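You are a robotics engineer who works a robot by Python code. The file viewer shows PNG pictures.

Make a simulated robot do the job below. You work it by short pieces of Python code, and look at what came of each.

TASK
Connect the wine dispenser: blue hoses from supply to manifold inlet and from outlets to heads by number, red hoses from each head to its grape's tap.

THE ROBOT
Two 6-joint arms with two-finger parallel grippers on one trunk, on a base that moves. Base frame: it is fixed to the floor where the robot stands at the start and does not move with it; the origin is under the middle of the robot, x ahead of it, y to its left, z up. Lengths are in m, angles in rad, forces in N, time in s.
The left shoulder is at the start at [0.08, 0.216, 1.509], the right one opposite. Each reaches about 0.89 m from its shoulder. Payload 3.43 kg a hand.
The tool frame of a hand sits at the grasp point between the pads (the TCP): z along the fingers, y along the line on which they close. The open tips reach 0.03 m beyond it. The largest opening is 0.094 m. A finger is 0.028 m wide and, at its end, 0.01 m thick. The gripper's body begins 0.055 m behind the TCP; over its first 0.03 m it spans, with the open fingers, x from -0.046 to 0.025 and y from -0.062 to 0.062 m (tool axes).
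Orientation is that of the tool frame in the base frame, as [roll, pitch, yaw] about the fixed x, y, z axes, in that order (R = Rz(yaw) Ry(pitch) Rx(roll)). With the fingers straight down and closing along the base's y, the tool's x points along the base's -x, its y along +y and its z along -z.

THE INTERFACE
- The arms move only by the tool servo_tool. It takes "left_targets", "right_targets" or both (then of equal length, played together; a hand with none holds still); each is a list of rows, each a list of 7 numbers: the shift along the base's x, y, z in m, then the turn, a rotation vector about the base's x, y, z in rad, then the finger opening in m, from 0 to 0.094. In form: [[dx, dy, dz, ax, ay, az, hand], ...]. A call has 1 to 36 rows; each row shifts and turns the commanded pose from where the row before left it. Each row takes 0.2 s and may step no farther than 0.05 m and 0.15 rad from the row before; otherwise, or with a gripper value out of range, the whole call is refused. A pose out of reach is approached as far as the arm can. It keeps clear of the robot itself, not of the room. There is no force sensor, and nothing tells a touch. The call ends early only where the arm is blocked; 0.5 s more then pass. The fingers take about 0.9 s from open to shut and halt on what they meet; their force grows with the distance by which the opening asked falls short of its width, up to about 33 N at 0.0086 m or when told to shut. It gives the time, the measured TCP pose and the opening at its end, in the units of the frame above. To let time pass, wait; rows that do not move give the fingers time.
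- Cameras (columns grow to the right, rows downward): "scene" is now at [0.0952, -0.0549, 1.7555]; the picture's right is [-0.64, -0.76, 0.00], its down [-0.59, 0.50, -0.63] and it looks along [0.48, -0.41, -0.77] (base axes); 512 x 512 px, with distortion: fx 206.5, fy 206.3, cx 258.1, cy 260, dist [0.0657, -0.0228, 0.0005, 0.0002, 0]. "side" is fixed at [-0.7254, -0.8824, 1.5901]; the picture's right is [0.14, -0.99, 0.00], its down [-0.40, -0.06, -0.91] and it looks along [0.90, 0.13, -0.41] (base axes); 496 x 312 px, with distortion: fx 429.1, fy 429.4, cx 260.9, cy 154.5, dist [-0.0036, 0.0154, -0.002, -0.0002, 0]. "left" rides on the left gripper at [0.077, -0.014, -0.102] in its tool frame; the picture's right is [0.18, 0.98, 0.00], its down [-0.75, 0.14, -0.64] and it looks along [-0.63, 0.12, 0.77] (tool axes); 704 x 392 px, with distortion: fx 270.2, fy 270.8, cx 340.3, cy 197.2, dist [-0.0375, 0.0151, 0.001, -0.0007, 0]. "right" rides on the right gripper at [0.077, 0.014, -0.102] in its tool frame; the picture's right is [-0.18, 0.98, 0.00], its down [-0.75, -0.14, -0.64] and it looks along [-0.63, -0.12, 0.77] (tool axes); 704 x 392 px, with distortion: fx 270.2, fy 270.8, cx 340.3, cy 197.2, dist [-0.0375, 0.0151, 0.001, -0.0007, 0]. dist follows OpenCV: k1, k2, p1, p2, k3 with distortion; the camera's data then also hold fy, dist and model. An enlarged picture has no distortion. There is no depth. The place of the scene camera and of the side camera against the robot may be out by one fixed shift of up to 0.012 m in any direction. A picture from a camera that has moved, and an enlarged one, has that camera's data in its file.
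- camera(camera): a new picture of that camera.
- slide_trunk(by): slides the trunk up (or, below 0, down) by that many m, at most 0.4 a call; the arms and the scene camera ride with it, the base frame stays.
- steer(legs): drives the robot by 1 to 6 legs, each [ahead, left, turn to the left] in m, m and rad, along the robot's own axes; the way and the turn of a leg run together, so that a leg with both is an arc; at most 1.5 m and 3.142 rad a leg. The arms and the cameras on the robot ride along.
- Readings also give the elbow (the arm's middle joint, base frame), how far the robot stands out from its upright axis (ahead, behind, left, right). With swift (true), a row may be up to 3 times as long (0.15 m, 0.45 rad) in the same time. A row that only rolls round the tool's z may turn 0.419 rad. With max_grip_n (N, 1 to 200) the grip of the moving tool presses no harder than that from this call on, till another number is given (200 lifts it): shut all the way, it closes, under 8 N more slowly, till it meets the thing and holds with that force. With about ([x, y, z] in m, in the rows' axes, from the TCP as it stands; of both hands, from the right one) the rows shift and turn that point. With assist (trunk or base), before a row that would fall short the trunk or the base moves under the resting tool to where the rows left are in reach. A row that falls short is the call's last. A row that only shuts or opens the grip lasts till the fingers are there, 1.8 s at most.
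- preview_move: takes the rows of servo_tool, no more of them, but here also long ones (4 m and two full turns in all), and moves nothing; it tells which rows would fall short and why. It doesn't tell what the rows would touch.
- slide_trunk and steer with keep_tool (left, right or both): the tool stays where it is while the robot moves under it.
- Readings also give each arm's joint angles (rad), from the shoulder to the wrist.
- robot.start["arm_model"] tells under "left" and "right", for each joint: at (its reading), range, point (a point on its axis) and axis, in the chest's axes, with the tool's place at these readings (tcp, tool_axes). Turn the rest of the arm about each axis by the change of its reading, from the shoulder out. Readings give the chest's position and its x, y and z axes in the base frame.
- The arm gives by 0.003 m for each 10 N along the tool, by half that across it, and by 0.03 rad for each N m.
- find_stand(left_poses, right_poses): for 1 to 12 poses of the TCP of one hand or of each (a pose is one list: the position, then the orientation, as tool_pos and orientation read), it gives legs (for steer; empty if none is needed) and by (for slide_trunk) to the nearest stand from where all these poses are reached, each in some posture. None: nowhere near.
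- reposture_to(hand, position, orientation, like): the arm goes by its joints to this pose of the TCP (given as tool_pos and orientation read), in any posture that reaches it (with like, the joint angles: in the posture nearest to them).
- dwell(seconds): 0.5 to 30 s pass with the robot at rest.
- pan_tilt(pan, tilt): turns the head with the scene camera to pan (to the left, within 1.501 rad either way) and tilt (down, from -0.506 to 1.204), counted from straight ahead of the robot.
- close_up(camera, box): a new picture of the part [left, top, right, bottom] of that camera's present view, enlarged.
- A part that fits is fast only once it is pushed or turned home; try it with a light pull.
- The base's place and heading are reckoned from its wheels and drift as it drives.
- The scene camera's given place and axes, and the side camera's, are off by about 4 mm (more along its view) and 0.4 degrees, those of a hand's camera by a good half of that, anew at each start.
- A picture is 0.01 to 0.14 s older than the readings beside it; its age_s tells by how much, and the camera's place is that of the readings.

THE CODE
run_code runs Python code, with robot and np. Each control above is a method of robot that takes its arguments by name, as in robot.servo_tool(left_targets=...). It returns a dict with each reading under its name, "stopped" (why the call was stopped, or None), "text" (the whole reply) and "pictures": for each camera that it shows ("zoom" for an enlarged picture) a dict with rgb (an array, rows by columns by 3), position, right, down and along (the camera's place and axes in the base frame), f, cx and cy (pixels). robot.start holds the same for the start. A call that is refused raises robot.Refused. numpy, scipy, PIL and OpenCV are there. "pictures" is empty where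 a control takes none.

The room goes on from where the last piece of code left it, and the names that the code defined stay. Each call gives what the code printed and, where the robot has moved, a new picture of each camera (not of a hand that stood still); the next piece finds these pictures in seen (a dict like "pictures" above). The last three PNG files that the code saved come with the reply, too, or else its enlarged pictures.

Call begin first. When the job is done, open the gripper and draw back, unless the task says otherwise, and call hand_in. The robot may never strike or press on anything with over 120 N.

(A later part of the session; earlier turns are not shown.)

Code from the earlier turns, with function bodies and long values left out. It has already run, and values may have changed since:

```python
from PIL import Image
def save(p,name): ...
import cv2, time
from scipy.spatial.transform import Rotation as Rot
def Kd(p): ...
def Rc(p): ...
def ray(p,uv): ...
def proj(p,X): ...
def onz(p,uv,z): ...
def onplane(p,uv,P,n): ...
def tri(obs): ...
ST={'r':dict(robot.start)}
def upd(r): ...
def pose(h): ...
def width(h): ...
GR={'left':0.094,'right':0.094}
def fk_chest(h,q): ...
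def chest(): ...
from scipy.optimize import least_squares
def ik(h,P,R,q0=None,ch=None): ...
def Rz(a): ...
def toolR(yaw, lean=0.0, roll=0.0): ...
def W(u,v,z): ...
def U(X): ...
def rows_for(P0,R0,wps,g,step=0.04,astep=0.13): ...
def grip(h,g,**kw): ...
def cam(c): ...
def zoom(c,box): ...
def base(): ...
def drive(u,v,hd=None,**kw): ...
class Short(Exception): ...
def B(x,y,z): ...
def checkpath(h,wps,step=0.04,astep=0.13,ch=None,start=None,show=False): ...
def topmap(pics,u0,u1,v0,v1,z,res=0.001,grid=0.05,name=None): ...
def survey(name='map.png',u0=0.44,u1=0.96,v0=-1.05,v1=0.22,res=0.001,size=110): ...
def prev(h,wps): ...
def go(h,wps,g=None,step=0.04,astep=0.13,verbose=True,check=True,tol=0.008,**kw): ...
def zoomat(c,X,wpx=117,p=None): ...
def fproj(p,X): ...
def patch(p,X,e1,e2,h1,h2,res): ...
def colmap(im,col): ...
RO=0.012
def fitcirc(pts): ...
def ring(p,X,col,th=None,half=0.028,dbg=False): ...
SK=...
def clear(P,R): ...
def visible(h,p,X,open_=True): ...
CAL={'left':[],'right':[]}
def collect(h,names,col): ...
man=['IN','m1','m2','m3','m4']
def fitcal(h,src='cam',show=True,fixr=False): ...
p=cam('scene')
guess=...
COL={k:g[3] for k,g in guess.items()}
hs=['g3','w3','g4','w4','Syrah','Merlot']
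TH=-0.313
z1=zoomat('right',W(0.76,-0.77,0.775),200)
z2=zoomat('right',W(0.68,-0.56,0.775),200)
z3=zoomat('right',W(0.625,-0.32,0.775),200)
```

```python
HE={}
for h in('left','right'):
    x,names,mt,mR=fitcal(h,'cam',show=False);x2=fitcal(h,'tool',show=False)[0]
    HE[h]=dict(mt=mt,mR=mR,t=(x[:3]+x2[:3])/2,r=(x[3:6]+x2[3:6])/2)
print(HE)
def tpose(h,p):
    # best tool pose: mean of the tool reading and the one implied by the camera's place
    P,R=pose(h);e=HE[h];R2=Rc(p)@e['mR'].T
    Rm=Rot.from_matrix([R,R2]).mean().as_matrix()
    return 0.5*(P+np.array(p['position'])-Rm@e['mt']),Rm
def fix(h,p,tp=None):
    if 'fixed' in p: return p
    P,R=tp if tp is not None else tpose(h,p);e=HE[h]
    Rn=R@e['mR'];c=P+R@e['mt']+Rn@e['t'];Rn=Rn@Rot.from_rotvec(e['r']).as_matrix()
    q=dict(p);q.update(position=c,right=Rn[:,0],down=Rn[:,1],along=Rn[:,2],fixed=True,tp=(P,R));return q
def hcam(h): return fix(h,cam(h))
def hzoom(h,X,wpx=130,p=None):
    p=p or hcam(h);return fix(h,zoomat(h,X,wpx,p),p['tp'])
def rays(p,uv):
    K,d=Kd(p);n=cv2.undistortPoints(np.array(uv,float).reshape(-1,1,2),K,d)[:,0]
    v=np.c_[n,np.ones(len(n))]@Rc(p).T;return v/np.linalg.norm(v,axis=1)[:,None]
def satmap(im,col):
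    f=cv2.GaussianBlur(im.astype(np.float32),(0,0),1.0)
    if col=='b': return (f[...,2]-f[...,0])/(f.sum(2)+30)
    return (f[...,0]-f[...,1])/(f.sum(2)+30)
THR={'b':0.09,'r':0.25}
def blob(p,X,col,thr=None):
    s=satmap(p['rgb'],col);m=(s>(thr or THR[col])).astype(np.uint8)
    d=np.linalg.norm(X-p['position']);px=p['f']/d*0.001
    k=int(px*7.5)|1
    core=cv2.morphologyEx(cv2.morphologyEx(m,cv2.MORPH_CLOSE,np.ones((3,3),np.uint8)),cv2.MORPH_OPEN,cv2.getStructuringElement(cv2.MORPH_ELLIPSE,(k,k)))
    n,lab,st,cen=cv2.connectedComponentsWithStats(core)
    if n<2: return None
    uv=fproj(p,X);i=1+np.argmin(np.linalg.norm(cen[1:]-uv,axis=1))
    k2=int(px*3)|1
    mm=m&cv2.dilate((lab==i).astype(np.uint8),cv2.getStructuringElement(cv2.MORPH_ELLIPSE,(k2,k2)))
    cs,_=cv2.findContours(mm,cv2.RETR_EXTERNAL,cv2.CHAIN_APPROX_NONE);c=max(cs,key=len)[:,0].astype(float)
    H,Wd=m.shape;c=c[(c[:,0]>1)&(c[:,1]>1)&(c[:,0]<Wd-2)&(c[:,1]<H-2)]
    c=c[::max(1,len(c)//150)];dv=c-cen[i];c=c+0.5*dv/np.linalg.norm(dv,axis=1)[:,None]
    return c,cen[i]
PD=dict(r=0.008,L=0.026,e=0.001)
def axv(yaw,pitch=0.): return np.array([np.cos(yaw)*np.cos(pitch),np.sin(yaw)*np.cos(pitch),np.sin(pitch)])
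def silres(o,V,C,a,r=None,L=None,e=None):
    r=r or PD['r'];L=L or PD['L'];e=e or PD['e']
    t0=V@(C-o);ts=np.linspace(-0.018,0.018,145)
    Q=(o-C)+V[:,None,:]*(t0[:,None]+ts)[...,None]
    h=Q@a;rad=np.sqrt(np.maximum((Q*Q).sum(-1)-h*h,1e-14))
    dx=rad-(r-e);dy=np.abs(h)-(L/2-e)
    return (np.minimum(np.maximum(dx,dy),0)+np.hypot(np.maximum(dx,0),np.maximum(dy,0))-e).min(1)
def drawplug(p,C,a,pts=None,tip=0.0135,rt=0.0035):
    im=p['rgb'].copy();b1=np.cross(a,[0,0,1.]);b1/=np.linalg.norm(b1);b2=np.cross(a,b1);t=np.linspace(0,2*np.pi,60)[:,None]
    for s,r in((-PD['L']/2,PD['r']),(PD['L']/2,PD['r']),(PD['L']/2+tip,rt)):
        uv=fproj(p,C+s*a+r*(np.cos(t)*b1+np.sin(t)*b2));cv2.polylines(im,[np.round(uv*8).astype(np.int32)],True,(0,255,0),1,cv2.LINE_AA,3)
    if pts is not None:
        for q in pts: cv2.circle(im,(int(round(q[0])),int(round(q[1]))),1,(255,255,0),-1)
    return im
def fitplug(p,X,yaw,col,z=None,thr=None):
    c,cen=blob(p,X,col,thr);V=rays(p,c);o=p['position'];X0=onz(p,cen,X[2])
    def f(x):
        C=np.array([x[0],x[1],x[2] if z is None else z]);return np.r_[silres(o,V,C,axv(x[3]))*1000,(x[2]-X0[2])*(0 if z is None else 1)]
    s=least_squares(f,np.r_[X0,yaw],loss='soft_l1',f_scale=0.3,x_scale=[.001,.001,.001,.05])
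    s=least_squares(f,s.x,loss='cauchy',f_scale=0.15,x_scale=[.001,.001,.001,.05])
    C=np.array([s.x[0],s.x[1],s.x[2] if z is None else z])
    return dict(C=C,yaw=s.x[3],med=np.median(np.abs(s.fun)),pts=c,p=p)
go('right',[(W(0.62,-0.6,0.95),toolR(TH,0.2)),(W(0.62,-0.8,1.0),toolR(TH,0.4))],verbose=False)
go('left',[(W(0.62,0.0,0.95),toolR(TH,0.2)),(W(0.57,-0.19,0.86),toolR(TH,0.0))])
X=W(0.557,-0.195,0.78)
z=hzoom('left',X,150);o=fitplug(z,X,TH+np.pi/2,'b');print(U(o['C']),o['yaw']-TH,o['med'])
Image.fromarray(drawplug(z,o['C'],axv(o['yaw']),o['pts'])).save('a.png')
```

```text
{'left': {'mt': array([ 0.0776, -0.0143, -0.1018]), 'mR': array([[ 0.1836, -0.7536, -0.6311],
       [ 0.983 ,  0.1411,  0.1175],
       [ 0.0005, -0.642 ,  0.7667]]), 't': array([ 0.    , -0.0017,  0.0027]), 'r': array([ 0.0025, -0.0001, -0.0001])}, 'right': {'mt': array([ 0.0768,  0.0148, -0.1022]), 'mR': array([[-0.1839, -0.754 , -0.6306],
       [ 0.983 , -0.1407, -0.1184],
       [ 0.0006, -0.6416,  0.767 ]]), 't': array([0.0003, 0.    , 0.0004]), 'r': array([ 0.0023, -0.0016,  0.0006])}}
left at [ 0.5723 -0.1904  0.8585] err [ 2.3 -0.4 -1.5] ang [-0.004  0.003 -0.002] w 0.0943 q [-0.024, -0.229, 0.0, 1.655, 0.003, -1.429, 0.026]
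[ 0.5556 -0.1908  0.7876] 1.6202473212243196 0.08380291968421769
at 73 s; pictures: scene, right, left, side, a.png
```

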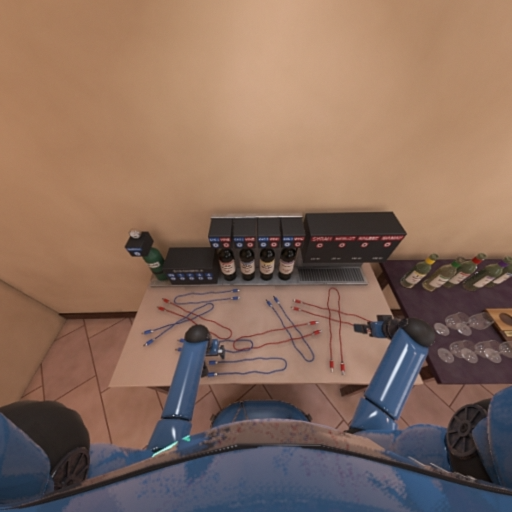

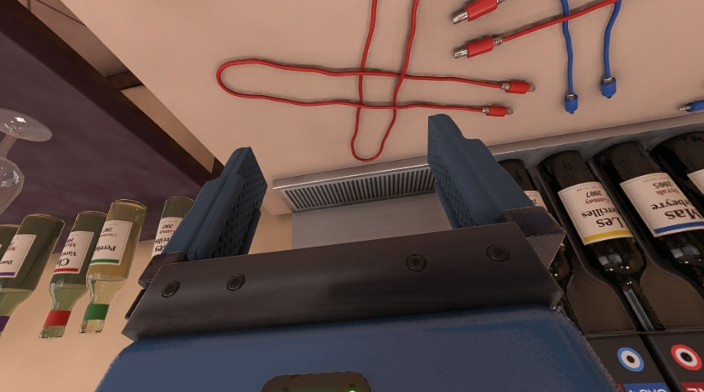

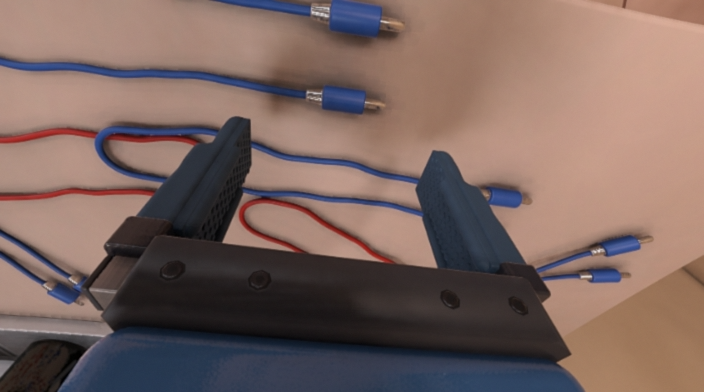

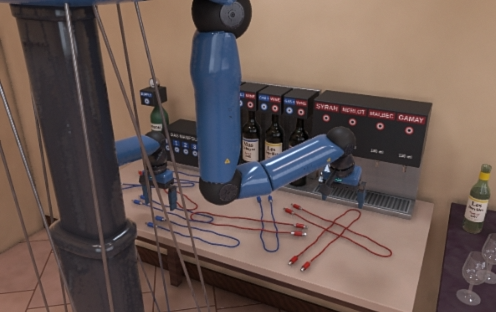

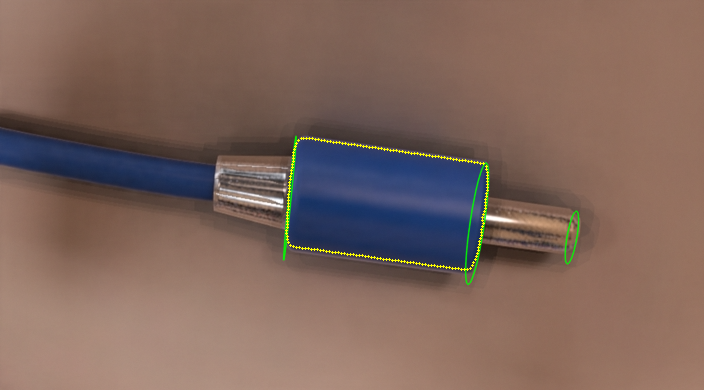

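```python
PV={'left':[],'right':[]}
def views(h,X,lst,wpx=150):
    for yaw,lean,t in lst:
        R=toolR(TH+yaw,lean);P=X-R@np.array(t)
        if clear(P,R)[1]<0.025: print('skip');continue
        try: go(h,[(P,R)],verbose=False,astep=0.14)
        except Short as e: print('short',yaw,str(e)[:120]);continue
        PV[h].append(hzoom(h,X,wpx))
X5=W(0.555,-0.191,0.781)
views('left',X5,[(0,0,(0.03,0,.07)),(0.8,0.0,(-0.02,0,.07)),(1.57,0.26,(0.0,0,.07)),(2.3,0.0,(0.03,0,.07)),(1.57,0,(-0.03,0,.07)),(0,0,(-0.04,0,.07)),(-0.8,0,(0.0,0,.07)),(-1.57,0.26,(0,0,.07)),(-2.3,0,(-0.02,0,0.07)),(-1.57,0,(0.04,0,.07)),(0,0,(0.0,0,.07))])
THR['b']=-0.01
ims=[]
for z in PV['left']:
    o=fitplug(z,X5,TH+1.62,'b');print(U(o['C']),round(o['yaw']-TH,3),round(o['med'],3))
    ims.append(cv2.resize(drawplug(z,o['C'],axv(o['yaw']),o['pts']),None,fx=.6,fy=.6,interpolation=cv2.INTER_AREA))
def grid(ims,n=3):
    ims=list(ims)+[np.zeros_like(ims[0])]*((-len(ims))%n)
    return np.vstack([np.hstack(ims[i:i+n]) for i in range(0,len(ims),n)])
Image.fromarray(grid(ims)).save('a.png')
```

```text
[ 0.5548 -0.1903  0.7904] 1.618 0.079
[ 0.5583 -0.1835  0.7776] 1.619 0.067
[ 0.5536 -0.1792  0.7755] 1.618 0.063
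[ 0.5548 -0.1906  0.7855] 1.66 0.212
[ 0.5539 -0.1806  0.7746] 1.623 0.065
[ 0.5547 -0.1895  0.788 ] 1.677 0.343
[ 0.5586 -0.1943  0.7761] 1.619 0.078
[ 0.556  -0.1991  0.7776] 1.622 0.1
[ 0.5514 -0.1968  0.7764] 1.622 0.082
[ 0.5557 -0.1925  0.7778] 1.618 0.098
[ 0.5542 -0.1903  0.7892] 1.618 0.082
at 93 s; pictures: scene, left, side, a.png
```

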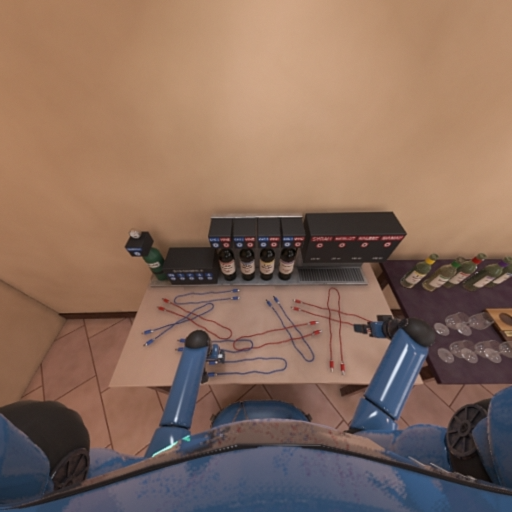

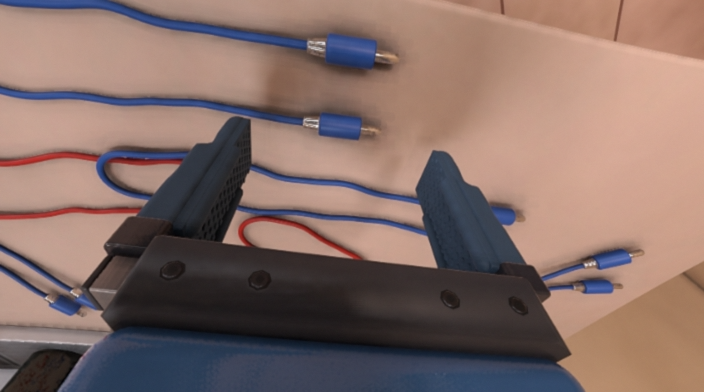

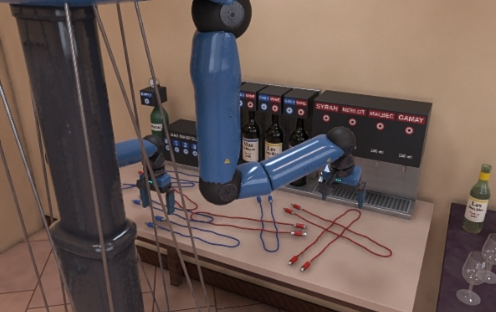

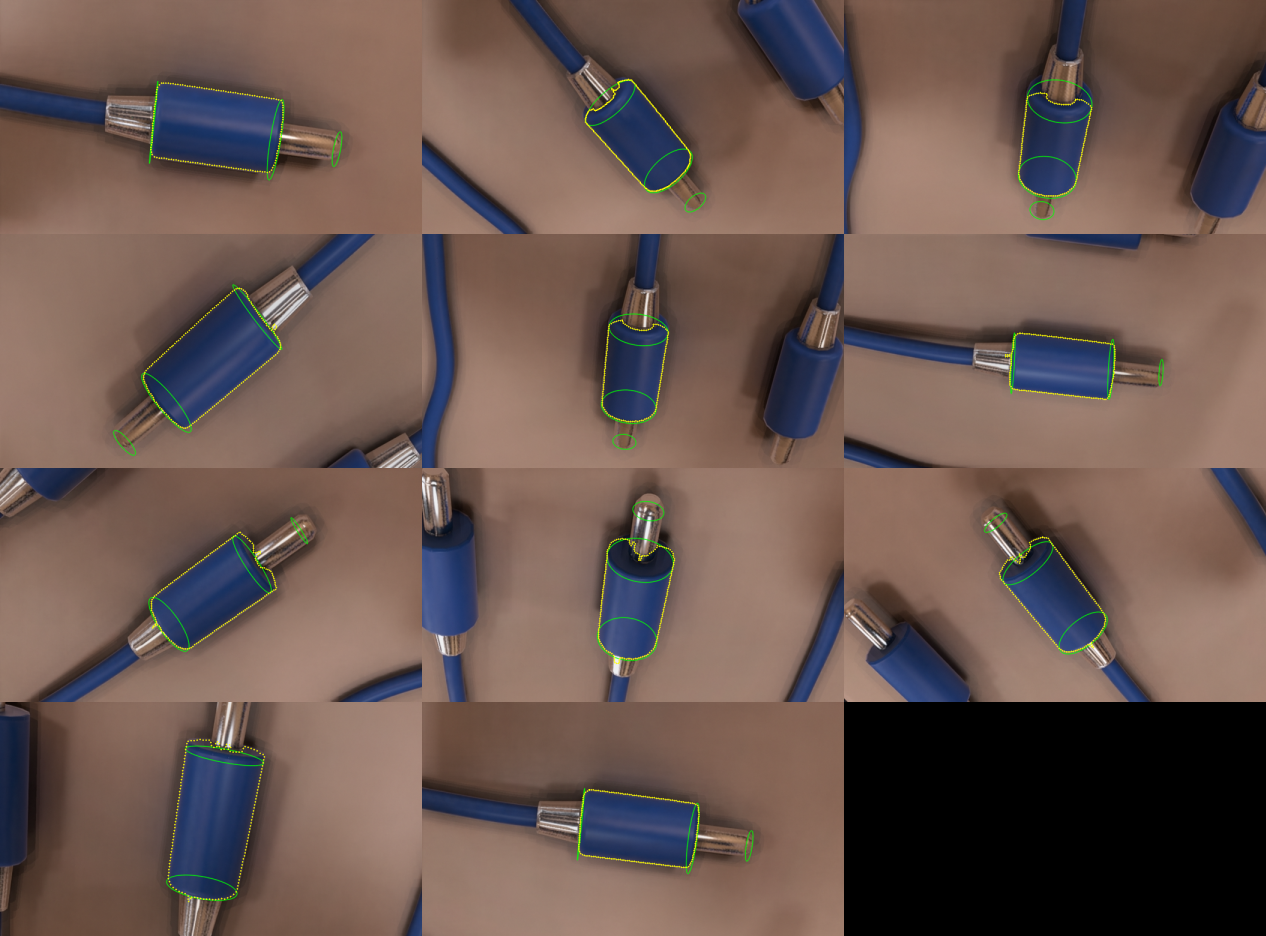

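```python
def jointfit(h,Xp,yaw,col,dims=None):
    D=CAL[h];names=sorted({k for d in D for k in d['obs']});e=HE[h]
    vs=[]
    for z in PV[h]:
        c,_=blob(z,Xp,col);vs.append((z['tp'],rays(z,c[::2])@Rc(z)))
    rp=[]
    for d in D:
        Rm=Rot.from_matrix([d['R'],d['cR']@e['mR'].T]).mean().as_matrix();rp.append((0.5*(d['P']+d['cp']-Rm@e['mt']),Rm))
    nv=len(vs);ns=len(names)
    def campose(tp,x):
        P,R=tp;Rn=R@e['mR'];return P+R@e['mt']+Rn@x[:3],Rn@Rot.from_rotvec(x[3:6]).as_matrix()
    def f(x):
        out=[]
        for i,(tp,V) in enumerate(vs):
            c,R=campose(tp,x);dv=x[15+3*ns+3*i:18+3*ns+3*i]
            r=silres(c+dv,V@R.T,x[7:10],axv(x[10],x[11]),x[12],x[13],x[14])*1000
            r=np.sign(r)*np.sqrt(0.15**2*np.log1p((r/0.15)**2))/0.25
            out+=[r,dv/0.0005]
        for d,tp in zip(D,rp):
            c,R=campose(tp,x)
            for k,o in d['obs'].items():
                xc=o['R'].T@(o['X']-o['o'])*RO*(1+x[6])/o['r'];j=15+3*names.index(k)
                out.append((c+R@xc-x[j:j+3])/0.0005/np.sqrt(len(d['obs'])))
        out+=[x[:3]/0.002,x[3:6]/0.004,[x[6]/0.004,x[11]/0.02,(x[14]-0.001)/0.0003]]
        if dims: out.append([(x[12]-dims[0])/0.00003,(x[13]-dims[1])/0.00005])
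        return np.concatenate(out)
    S0=[np.mean([d['obs'][k]['o']+(d['obs'][k]['X']-d['obs'][k]['o'])*RO/d['obs'][k]['r'] for d in D if k in d['obs']],0) for k in names]
    x0=np.r_[e['t'],e['r'],0,Xp,yaw,0,0.0075,0.026,0.001,np.ravel(S0),np.zeros(3*nv)]
    xs=np.full(len(x0),0.001);xs[3:7]=0.004;xs[10:12]=0.02
    s=least_squares(f,x0,x_scale=xs,max_nfev=25);x=s.x
    sd=np.sqrt(np.diag(np.linalg.inv(s.jac.T@s.jac)))
    print('t',x[:3]*1000,sd[:3]*1000,'r',x[3:6],'scale',x[6],'\nplug',U(x[7:10]),sd[7:10]*1000,x[10]-TH,x[11],'dims',x[12:15]*1000,'\ndv rms',x[15+3*ns:].reshape(-1,3).std(0)*1000)
    return x
t=time.time();xl=jointfit('left',W(0.555,-0.1905,0.781),TH+1.62,'b');print(time.time()-t)
```

```text
t [ 0.0133 -1.9077  3.6392] [0.5748 0.6027 0.6692] r [ 0.0009 -0.0009  0.0008] scale 0.0018722043937390734 
plug [ 0.5548 -0.1902  0.7879] [0.1634 0.1732 0.82  ] 1.6192987624315043 0.005199921002218391 dims [ 7.4146 26.3228  1.4201] 
dv rms [0.2481 0.3425 0.3718]
17.573503494262695
at 93 s; pictures: none, as the robot has not moved
```

```python
HE['left']['t']=xl[:3];HE['left']['r']=xl[3:6];PD.update(r=0.00742,L=0.0263,e=0.0014);ZT=0.780;RO=0.01202
go('left',[(W(0.58,-0.1,0.93),toolR(TH,0.2)),(W(0.6,0.1,1.03),toolR(TH,0.45))],verbose=False)
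XR=W(0.677,-0.668,0.788)
go('right',[(W(0.66,-0.7,0.92),toolR(TH,0.1))],verbose=False)
views('right',XR,[(0,0,(0.03,0,.07)),(0.8,0.0,(-0.02,0,.07)),(1.57,0.26,(0.0,0,.07)),(2.3,0.0,(0.03,0,.07)),(1.57,0,(-0.03,0,.07)),(0,0,(-0.04,0,.07)),(-0.8,0,(0.0,0,.07)),(-1.3,0.26,(0,0,.07)),(-2.3,0,(-0.02,0,0.07)),(-1.3,0,(0.04,0,.07)),(0,0,(0.0,0,.07))])
ims=[]
for z in PV['right']:
    o=fitplug(z,XR,TH-1.25,'r');print(U(o['C']),round(o['yaw']-TH,3),round(o['med'],3))
    ims.append(cv2.resize(drawplug(z,o['C'],axv(o['yaw']),o['pts'],rt=0.0045),None,fx=.6,fy=.6,interpolation=cv2.INTER_AREA))
Image.fromarray(grid(ims)).save('a.png')
```

```text
[ 0.6781 -0.6534  0.7875] -1.253 0.035
[ 0.6782 -0.6532  0.7865] -1.255 0.058
[ 0.6776 -0.6492  0.7845] -1.257 0.078
[ 0.6781 -0.6521  0.7845] -1.244 0.057
[ 0.6776 -0.6496  0.7834] -1.252 0.075
[ 0.6778 -0.6534  0.7879] -1.264 0.052
[ 0.6789 -0.6542  0.7857] -1.253 0.075
[ 0.6834 -0.6703  0.7673] -1.283 0.46
[ 0.6784 -0.6539  0.7872] -1.221 0.102
[ 0.6787 -0.6545  0.786 ] -1.24 0.035
[ 0.6786 -0.6537  0.7859] -1.255 0.051
at 116 s; pictures: scene, right, left, side, a.png
```

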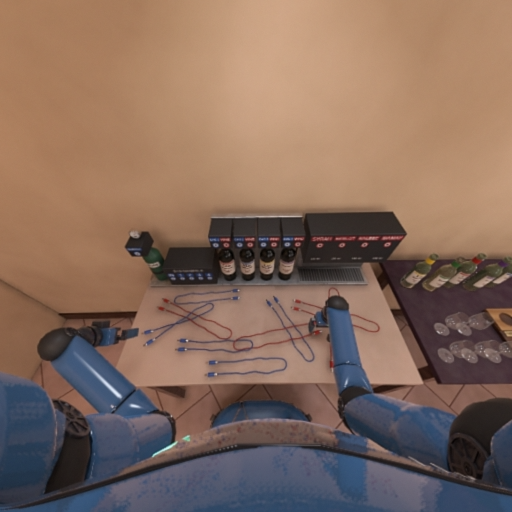

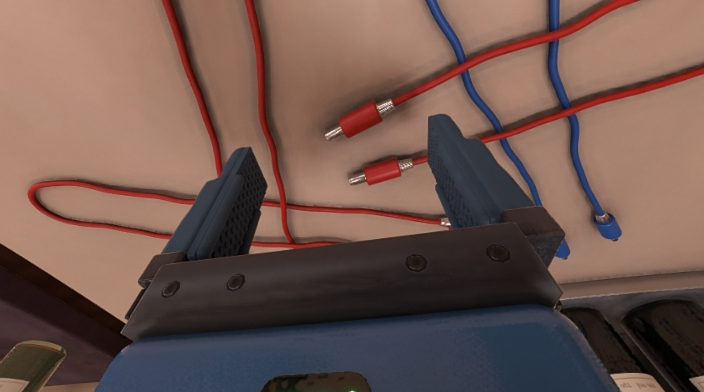

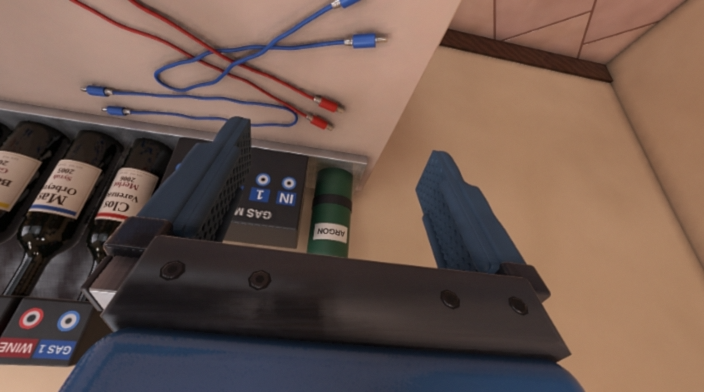

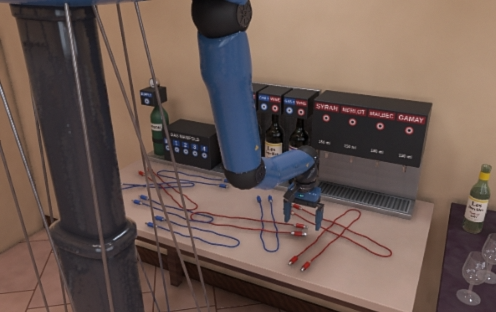

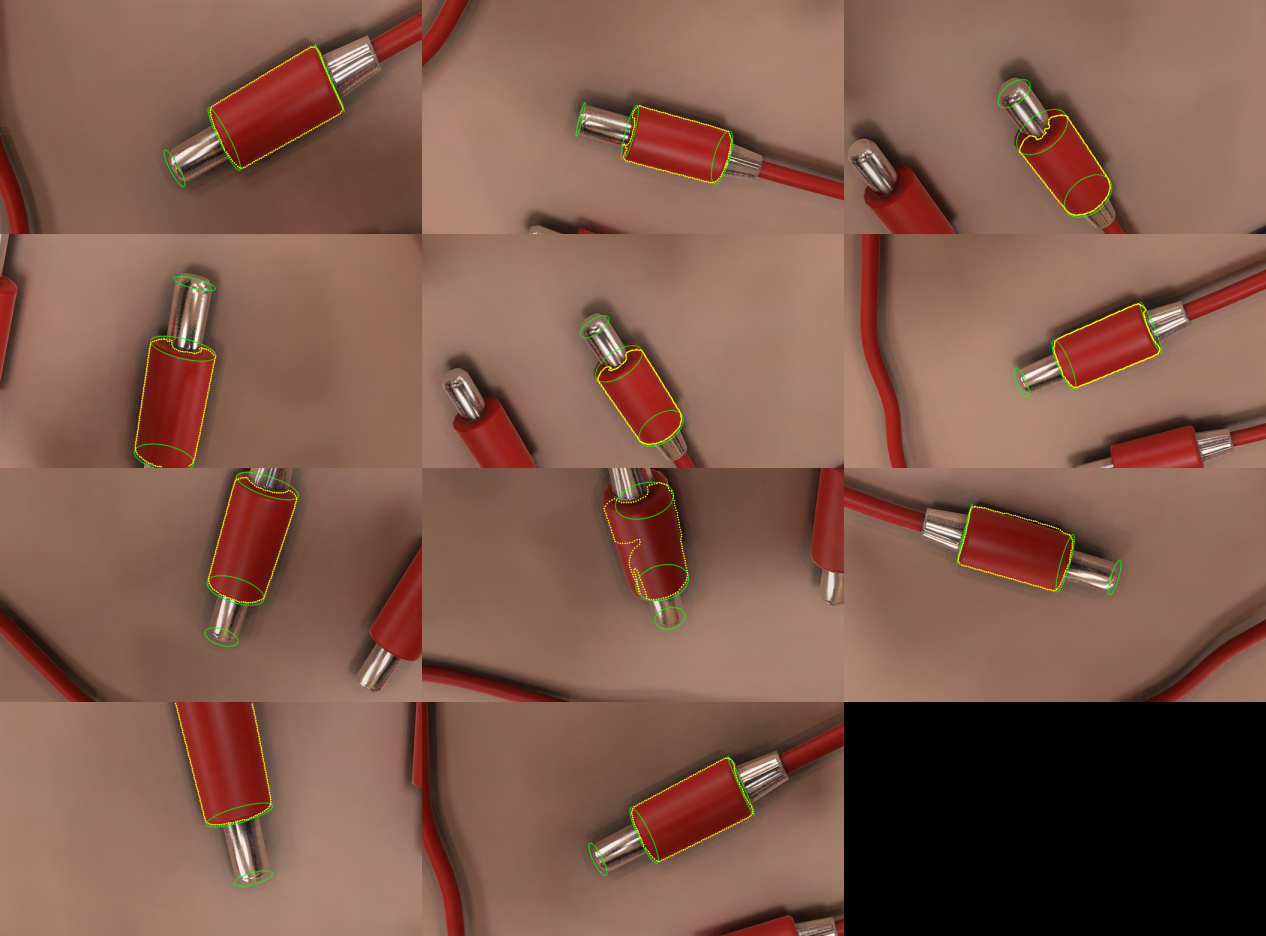

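```python
THR['r']=0.16
xr=jointfit('right',W(0.678,-0.6535,0.787),TH-1.255,'r')
HE['right']['t']=xr[:3];HE['right']['r']=xr[3:6]
def touch(h,u,v,lean=0.0):
    R=toolR(TH,lean)
    go(h,[(W(u,v,0.87),R)],g=0.03,verbose=False)
    go(h,[(W(u,v,0.82),R)],verbose=False,step=0.02)
    go(h,[(W(u,v,0.816),R)],verbose=False,step=0.02)
    zs=[];z0=None
    for i in range(10):
        p=cam(h);zz=tpose(h,p)[0][2];z0=z0 or zz;zs.append((round(z0-0.001*i,4),round(zz,4)))
        if zz-(z0-0.001*i)>0.0016: break
        upd(robot.servo_tool(**{h+'_targets':[[0,0,-0.001,0,0,0,GR[h]]]}))
    print(zs)
    P,_=pose(h);go(h,[(P+[0,0,0.06],None)],verbose=False)
touch('right',0.58,-0.88)
```

```text
t [-0.2098 -0.039   0.5704] [0.5829 0.6636 0.7443] r [ 0.0017 -0.0011  0.0022] scale 0.0005921793213958175 
plug [ 0.6781 -0.6537  0.7881] [0.1762 0.1934 0.7277] -1.246539482910669 -0.020688458579325764 dims [ 7.5775 25.8754  0.9532] 
dv rms [0.391  0.3347 0.2547]
[(np.float64(0.8162), np.float64(0.8162)), (np.float64(0.8152), np.float64(0.8158)), (np.float64(0.8142), np.float64(0.8141)), (np.float64(0.8132), np.float64(0.814)), (np.float64(0.8122), np.float64(0.8135)), (np.float64(0.8112), np.float64(0.8113)), (np.float64(0.8102), np.float64(0.811)), (np.float64(0.8092), np.float64(0.8099)), (np.float64(0.8082), np.float64(0.8099))]
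at 124 s; pictures: scene, right, side
```

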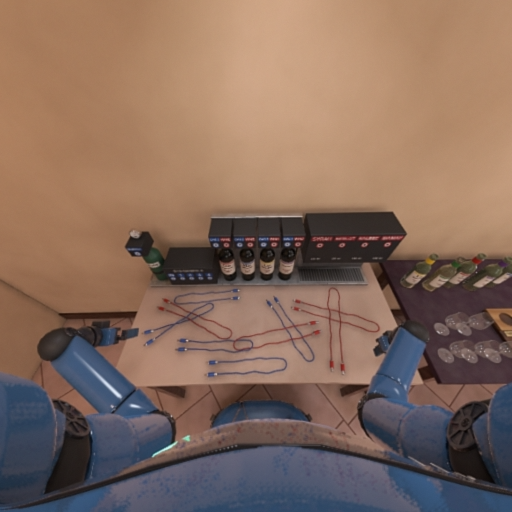

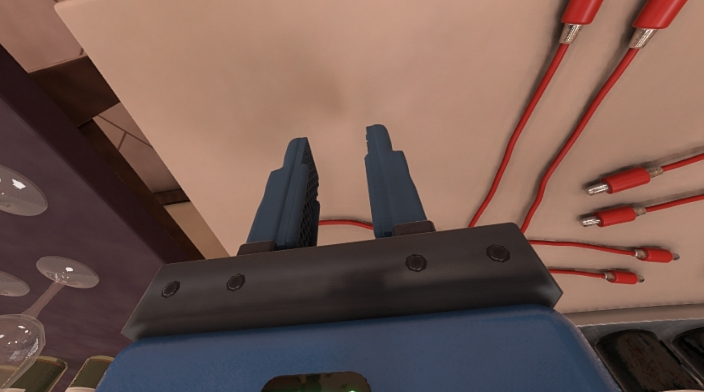

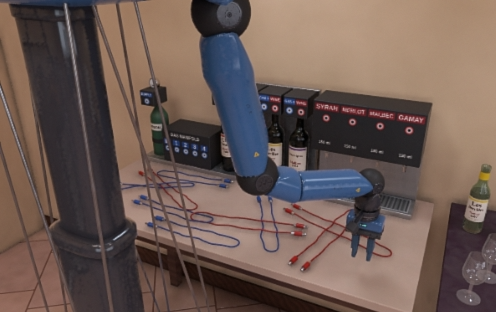

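```python
PD.update(r=0.0075,L=0.026,e=0.0011)
go('right',[(W(0.58,-0.9,1.0),toolR(TH,0.4))],g=0.094,verbose=False)
p=hcam('right');P,R=p['tp'];w=width('right')/2
X=P+R@np.array([0,-w,0.01]);z=hzoom('right',X,260,p)
im=patch(z,X,R[:,0],R[:,2],0.03,0.03,1e-4).copy()
for i in range(0,601,50): cv2.line(im,(i,0),(i,600),(0,255,0) if i==300 else (90,90,90),1);cv2.line(im,(0,i),(600,i),(0,255,0) if i in(200,500) else (90,90,90),1)
Image.fromarray(np.clip(im*1.6,0,255).astype(np.uint8)).save('a.png')
def scfix(p):
    q=dict(p);q['position']=p['position']+SCO;return q
# scene camera offset from two plugs the hand cameras measured
p=cam('scene');e=[]
for X in(W(0.5548,-0.1902,0.7875),W(0.6781,-0.6537,0.7875)):
    z=zoomat('scene',X,85,p);c,cen=blob(z,X,'b' if U(X)[1]>-0.3 else 'r',0.05 if U(X)[1]>-0.3 else 0.2);e.append(X-onz(z,cen,0.7875));print(U(e[-1]))
SCO=np.mean(e,0)
def survey(name='map.png',u0=0.46,u1=0.96,v0=-1.05,v1=0.22,res=0.001,size=110,z=0.785):
    p=cam('scene')
    uv=proj(p,[W(u,v,ZT) for u in(u0,u1) for v in(v0,(v0+v1)/2,v1)])
    lo=np.clip(uv.min(0)-4,0,512);hi=np.clip(uv.max(0)+4,0,512)
    nx=int(np.ceil((hi[0]-lo[0]-10)/(size-10)));ny=int(np.ceil((hi[1]-lo[1]-10)/(size-10)))
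    pics=[]
    for x in np.linspace(lo[0],max(lo[0],hi[0]-size),nx):
        for y in np.linspace(lo[1],max(lo[1],hi[1]-size),ny):
            x=min(x,512-size);y=min(y,512-size)
            pics.append(scfix(zoom('scene',[x,y,x+size,y+size])))
    return topmap(pics,u0,u1,v0,v1,z,res=res,name=name),pics
m0,pics0=survey()
```

```text
[ 0.0012  0.012  -0.    ]
[-0.0012  0.0146 -0.    ]
at 126 s; pictures: scene, right, side, a.png, map.png
```

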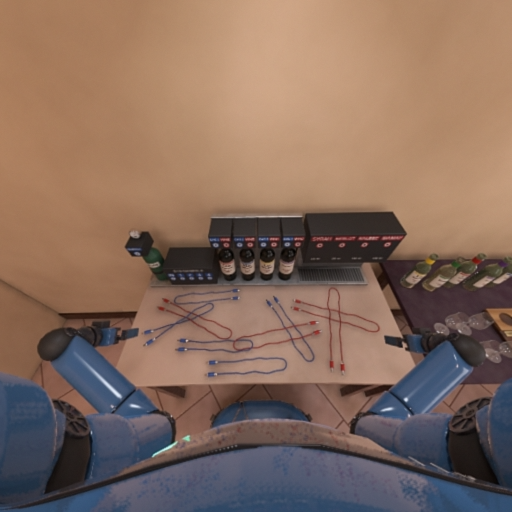

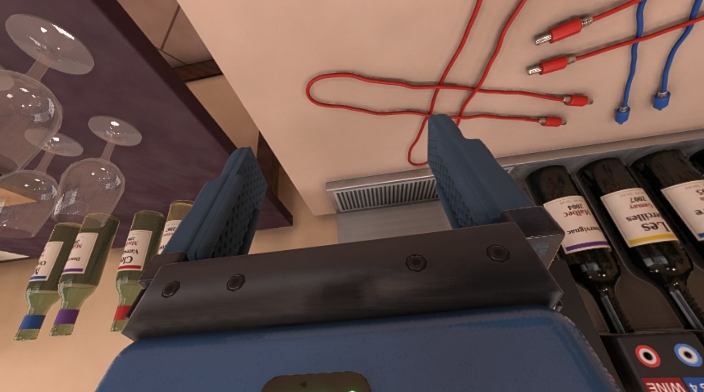

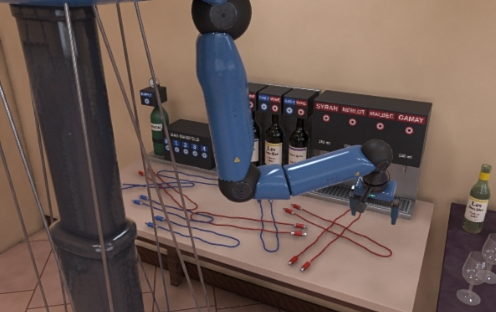

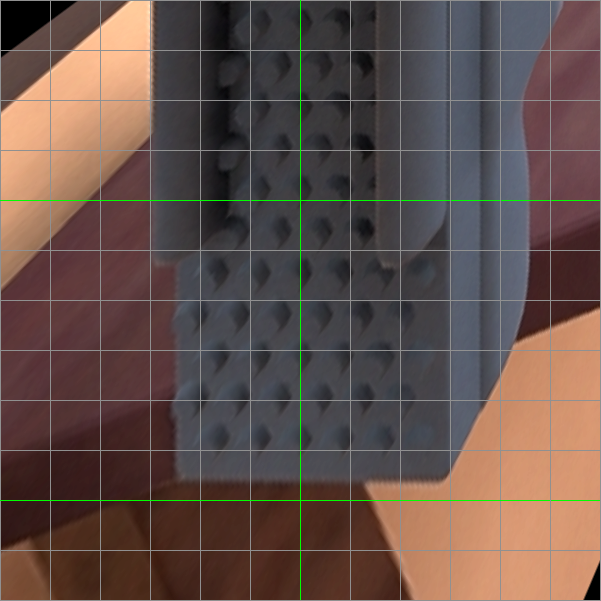

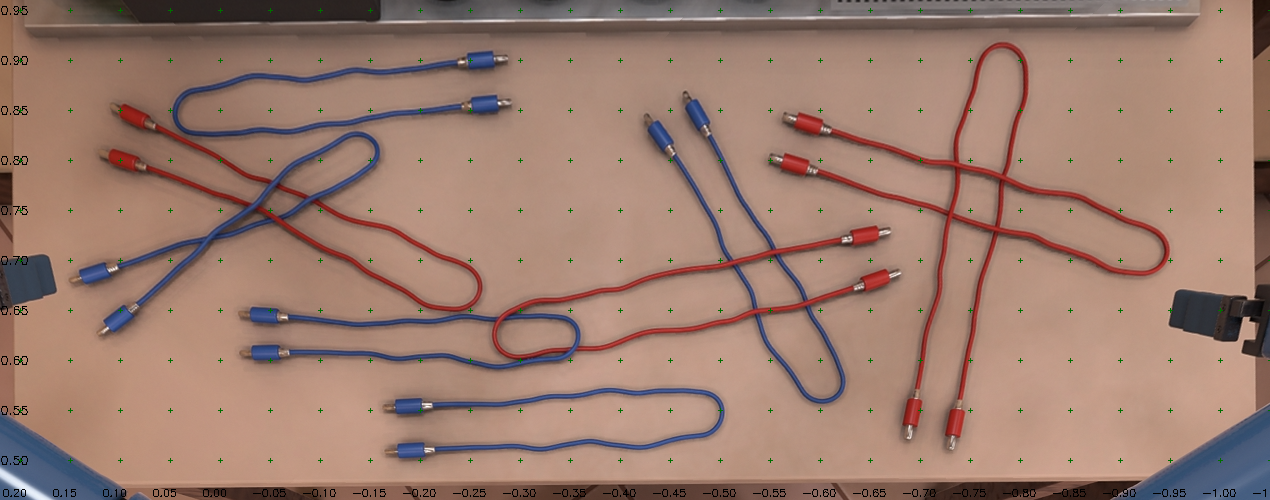

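```python
def graspR(yaw,lean=0.,roll=0.): return toolR(TH+yaw,lean,roll)
def lowest(R,w):
    c=np.array([[x,y,0.03] for x in(-.014,.014) for y in(-w/2-.01,w/2+.01)]);return (c@R.T)[:,2].min()
def hose_pose(u,v,yaw,lean=0.,roll=0.,w=0.024,gap=0.0007):
    R=graspR(yaw,lean,roll);tipc=R@np.array([0,0,0.03])
    P=W(u,v,0)-tipc;P[2]=ZT+gap-lowest(R,w);return P,R
def footprint(h,P,R,w,name='a.png',half=0.07,res=0.00025,extra=None,wpx=260):
    c=U(P+R@np.array([0,0,0.03]));X=W(c[0],c[1],0.784)
    p=hcam(h);z=hzoom(h,X,wpx,p)
    im=topmap([p],c[0]-half,c[0]+half,c[1]-half,c[1]+half,0.784,res,grid=0);im2=topmap([z],c[0]-half,c[0]+half,c[1]-half,c[1]+half,0.784,res,grid=0)
    m=im2.sum(2)>0;im[m]=im2[m]
    def px(Y): Y=U(Y);return (int((c[1]+half-Y[1])/res),int((c[0]+half-Y[0])/res))
    for s in(-1,1):
        q=[px(P+R@np.array([x,s*y,0.03])) for x,y in((-.014,w/2),(.014,w/2),(.014,w/2+.01),(-.014,w/2+.01))]
        cv2.polylines(im,[np.array(q)],True,(0,255,0),1)
    cv2.drawMarker(im,px(X),(255,255,0),cv2.MARKER_CROSS,10)
    for i in range(-6,7):
        cv2.circle(im,px(W(c[0]+i*0.01,c[1]+half-0.002,0)),2,(0,0,0),-1);cv2.circle(im,px(W(c[0]-half+0.002,c[1]+i*0.01,0)),2,(0,0,0),-1)
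    if name: Image.fromarray(im).save(name)
    return im
Pg,Rg=hose_pose(0.783,-0.133,-1.05)
go('left',[(W(0.68,0.0,0.98),graspR(-0.3,0.2)),(Pg+[0,0,0.06],Rg)],g=0.026)
footprint('left',Pg,Rg,0.026);
```

```text
left at [ 0.7841 -0.1347  0.8727] err [ 1.1 -1.7  2. ] ang [-0.002  0.002  0.   ] w 0.0265 q [0.103, 0.412, 0.0, 0.913, 0.002, -1.325, -1.148]
at 128 s; pictures: scene, left, side, a.png
```

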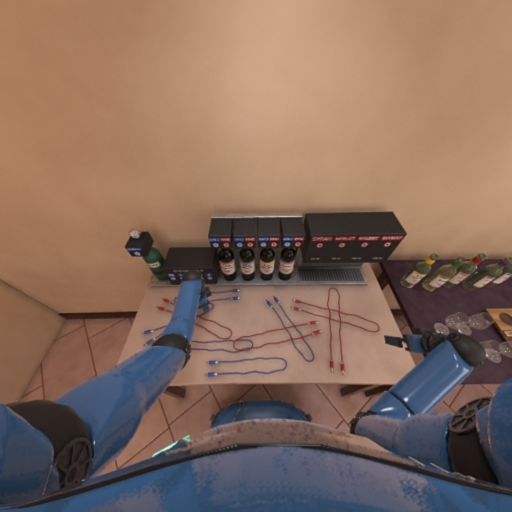

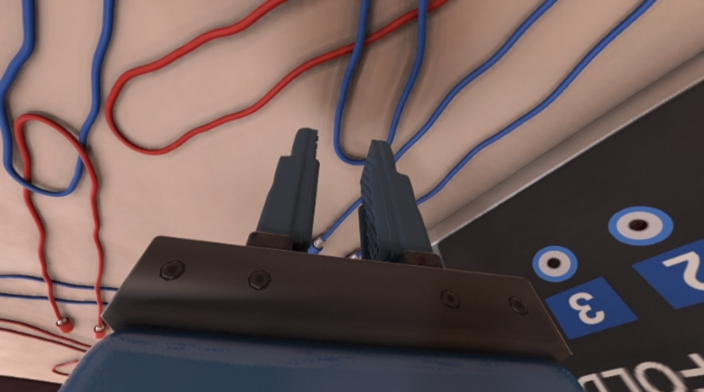

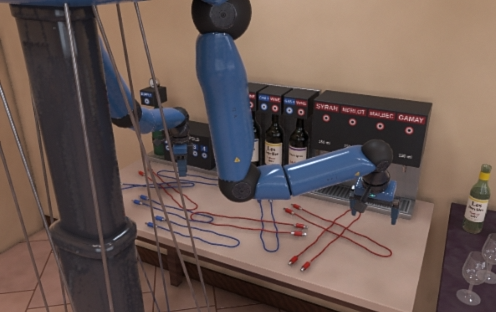

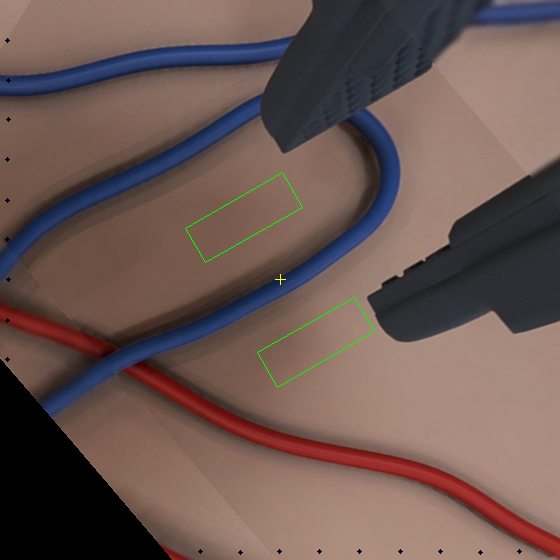

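```python
def fine(h,P,R,n=1,step=0.02,verbose=False,**kw):
    for i in range(n):
        P0,R0=tpose(h,cam(h))
        rows=rows_for(P0,R0,[(P,R)],GR[h],step,0.1)
        r=upd(robot.servo_tool(**{h+'_targets':rows},**kw))
        if r.get('stopped') or 'out of reach' in r['text']: print(r['text']);raise Short('fine')
    P0,R0=tpose(h,cam(h))
    if verbose: print('fine err',(U(P0-P)*1000).round(1),Rot.from_matrix(R0@R.T).as_rotvec().round(3))
    return P0,R0
def descend(h,P,R):
    fine(h,P+[0,0,0.012],R);return fine(h,P,R,verbose=True)
descend('left',Pg,Rg)
grip('left',0.0,max_grip_n=15);print(width('left'))
go('left',[(Pg+[0,0,0.03],Rg),(W(0.76,-0.08,0.93),graspR(-0.6,0.1))],step=0.02)
z=zoomat('scene',W(0.73,-0.05,0.8),130);save(z,'a.png')
```

```text
fine err [-0.7 -0.8  1.7] [-0.002  0.002  0.002]
0.0037
left at [ 0.7612 -0.0816  0.9288] err [ 1.2 -1.6 -1.2] ang [ 0.005 -0.005  0.004] w 0.0042 q [0.251, 0.269, 0.0, 1.309, 0.068, -1.506, -0.846]
at 135 s; pictures: scene, left, side, a.png
```

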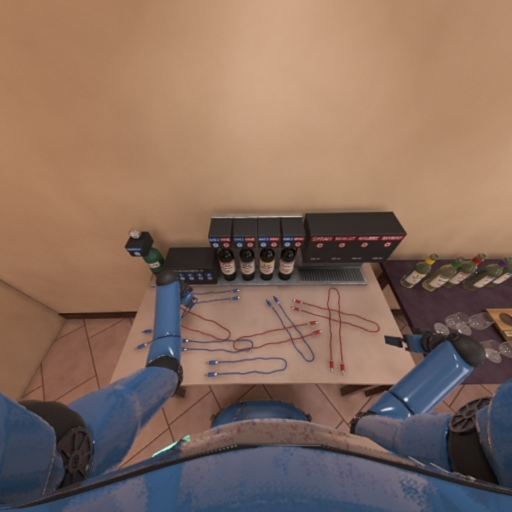

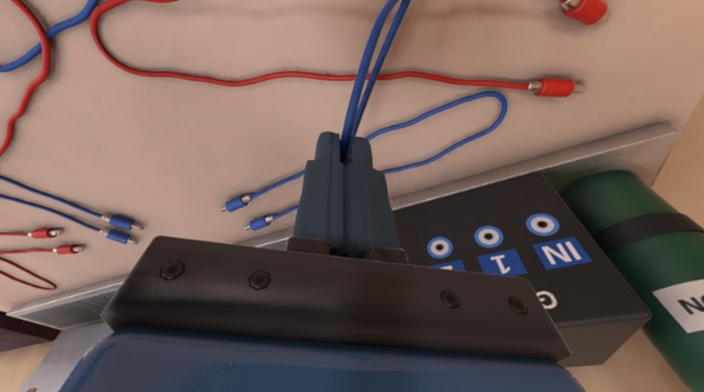

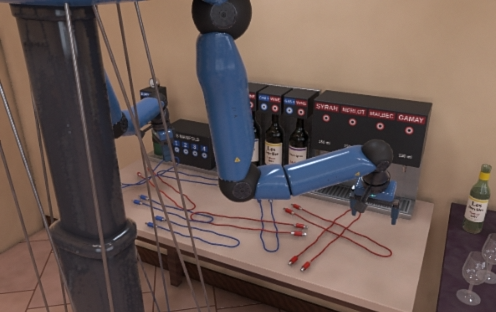

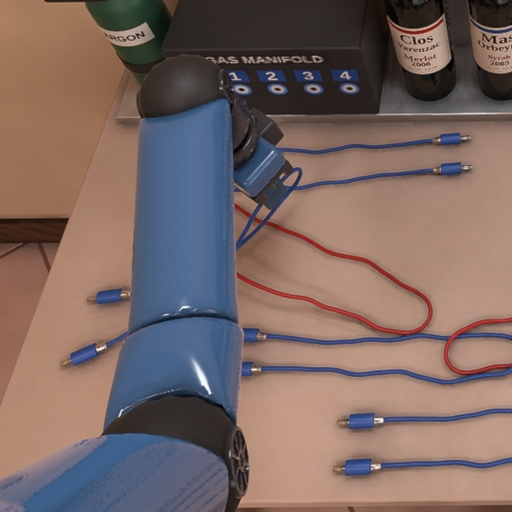

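```python
z=zoom('side',[95,110,235,220]);save(z,'a.png')
go('left',[(W(0.75,-0.06,1.05),graspR(-0.5,0.35))],step=0.02)
z=zoom('side',[95,80,255,220]);save(z,'b.png')
z=zoomat('scene',W(0.73,-0.03,0.85),150);save(z,'c.png')
```

```text
left at [ 0.7497 -0.0583  1.0496] err [-0.3  1.7 -0.4] ang [-0.001  0.006 -0.008] w 0.0042 q [0.393, 0.187, 0.0, 1.765, 0.276, -1.726, -0.824]
at 138 s; pictures: scene, left, side, a.png, b.png, c.png
```

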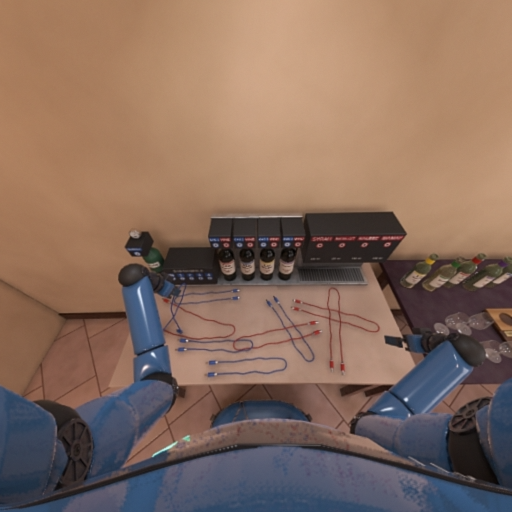

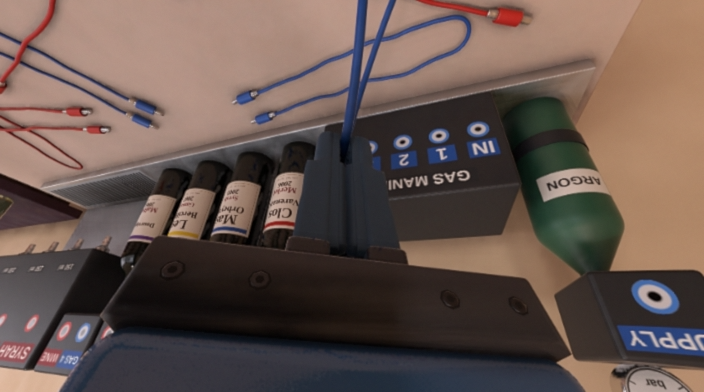

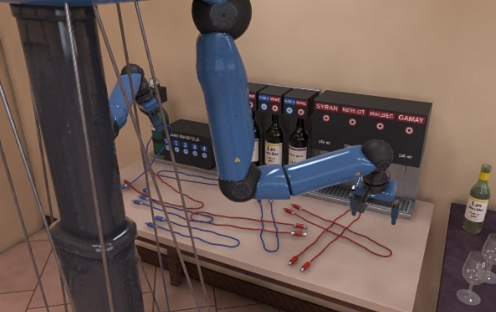

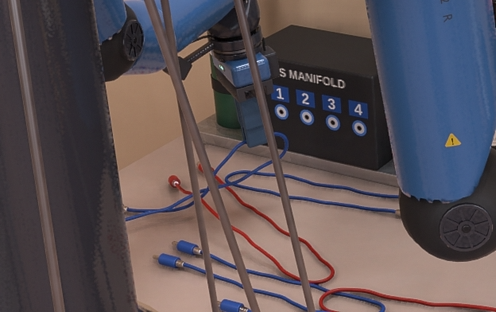

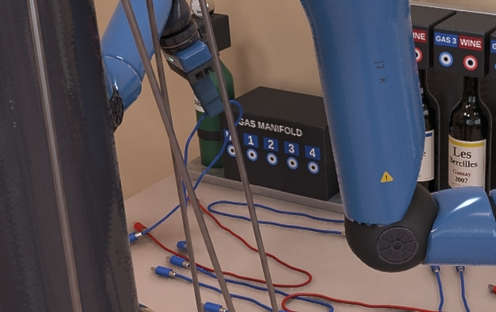

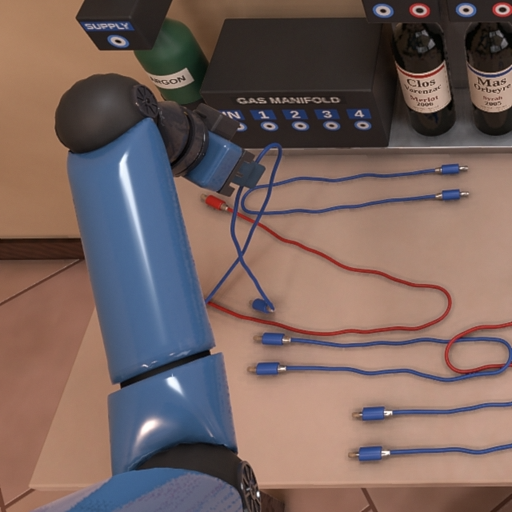

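```python
go('left',[(W(0.76,-0.04,1.13),graspR(-0.4,0.55)),(W(0.77,-0.02,1.22),graspR(-0.3,0.8))],step=0.02)
z=zoom('side',[75,50,275,230]);save(z,'b.png')
m,_=survey(v0=-0.55)
```

```text
left at [ 0.7701 -0.0208  1.2197] err [ 0.1 -0.8 -0.3] ang [ 0.005 -0.002  0.005] w 0.0042 q [0.564, 0.255, 0.0, 2.096, 0.578, -1.726, -0.579]
at 146 s; pictures: scene, left, side, b.png, map.png
```

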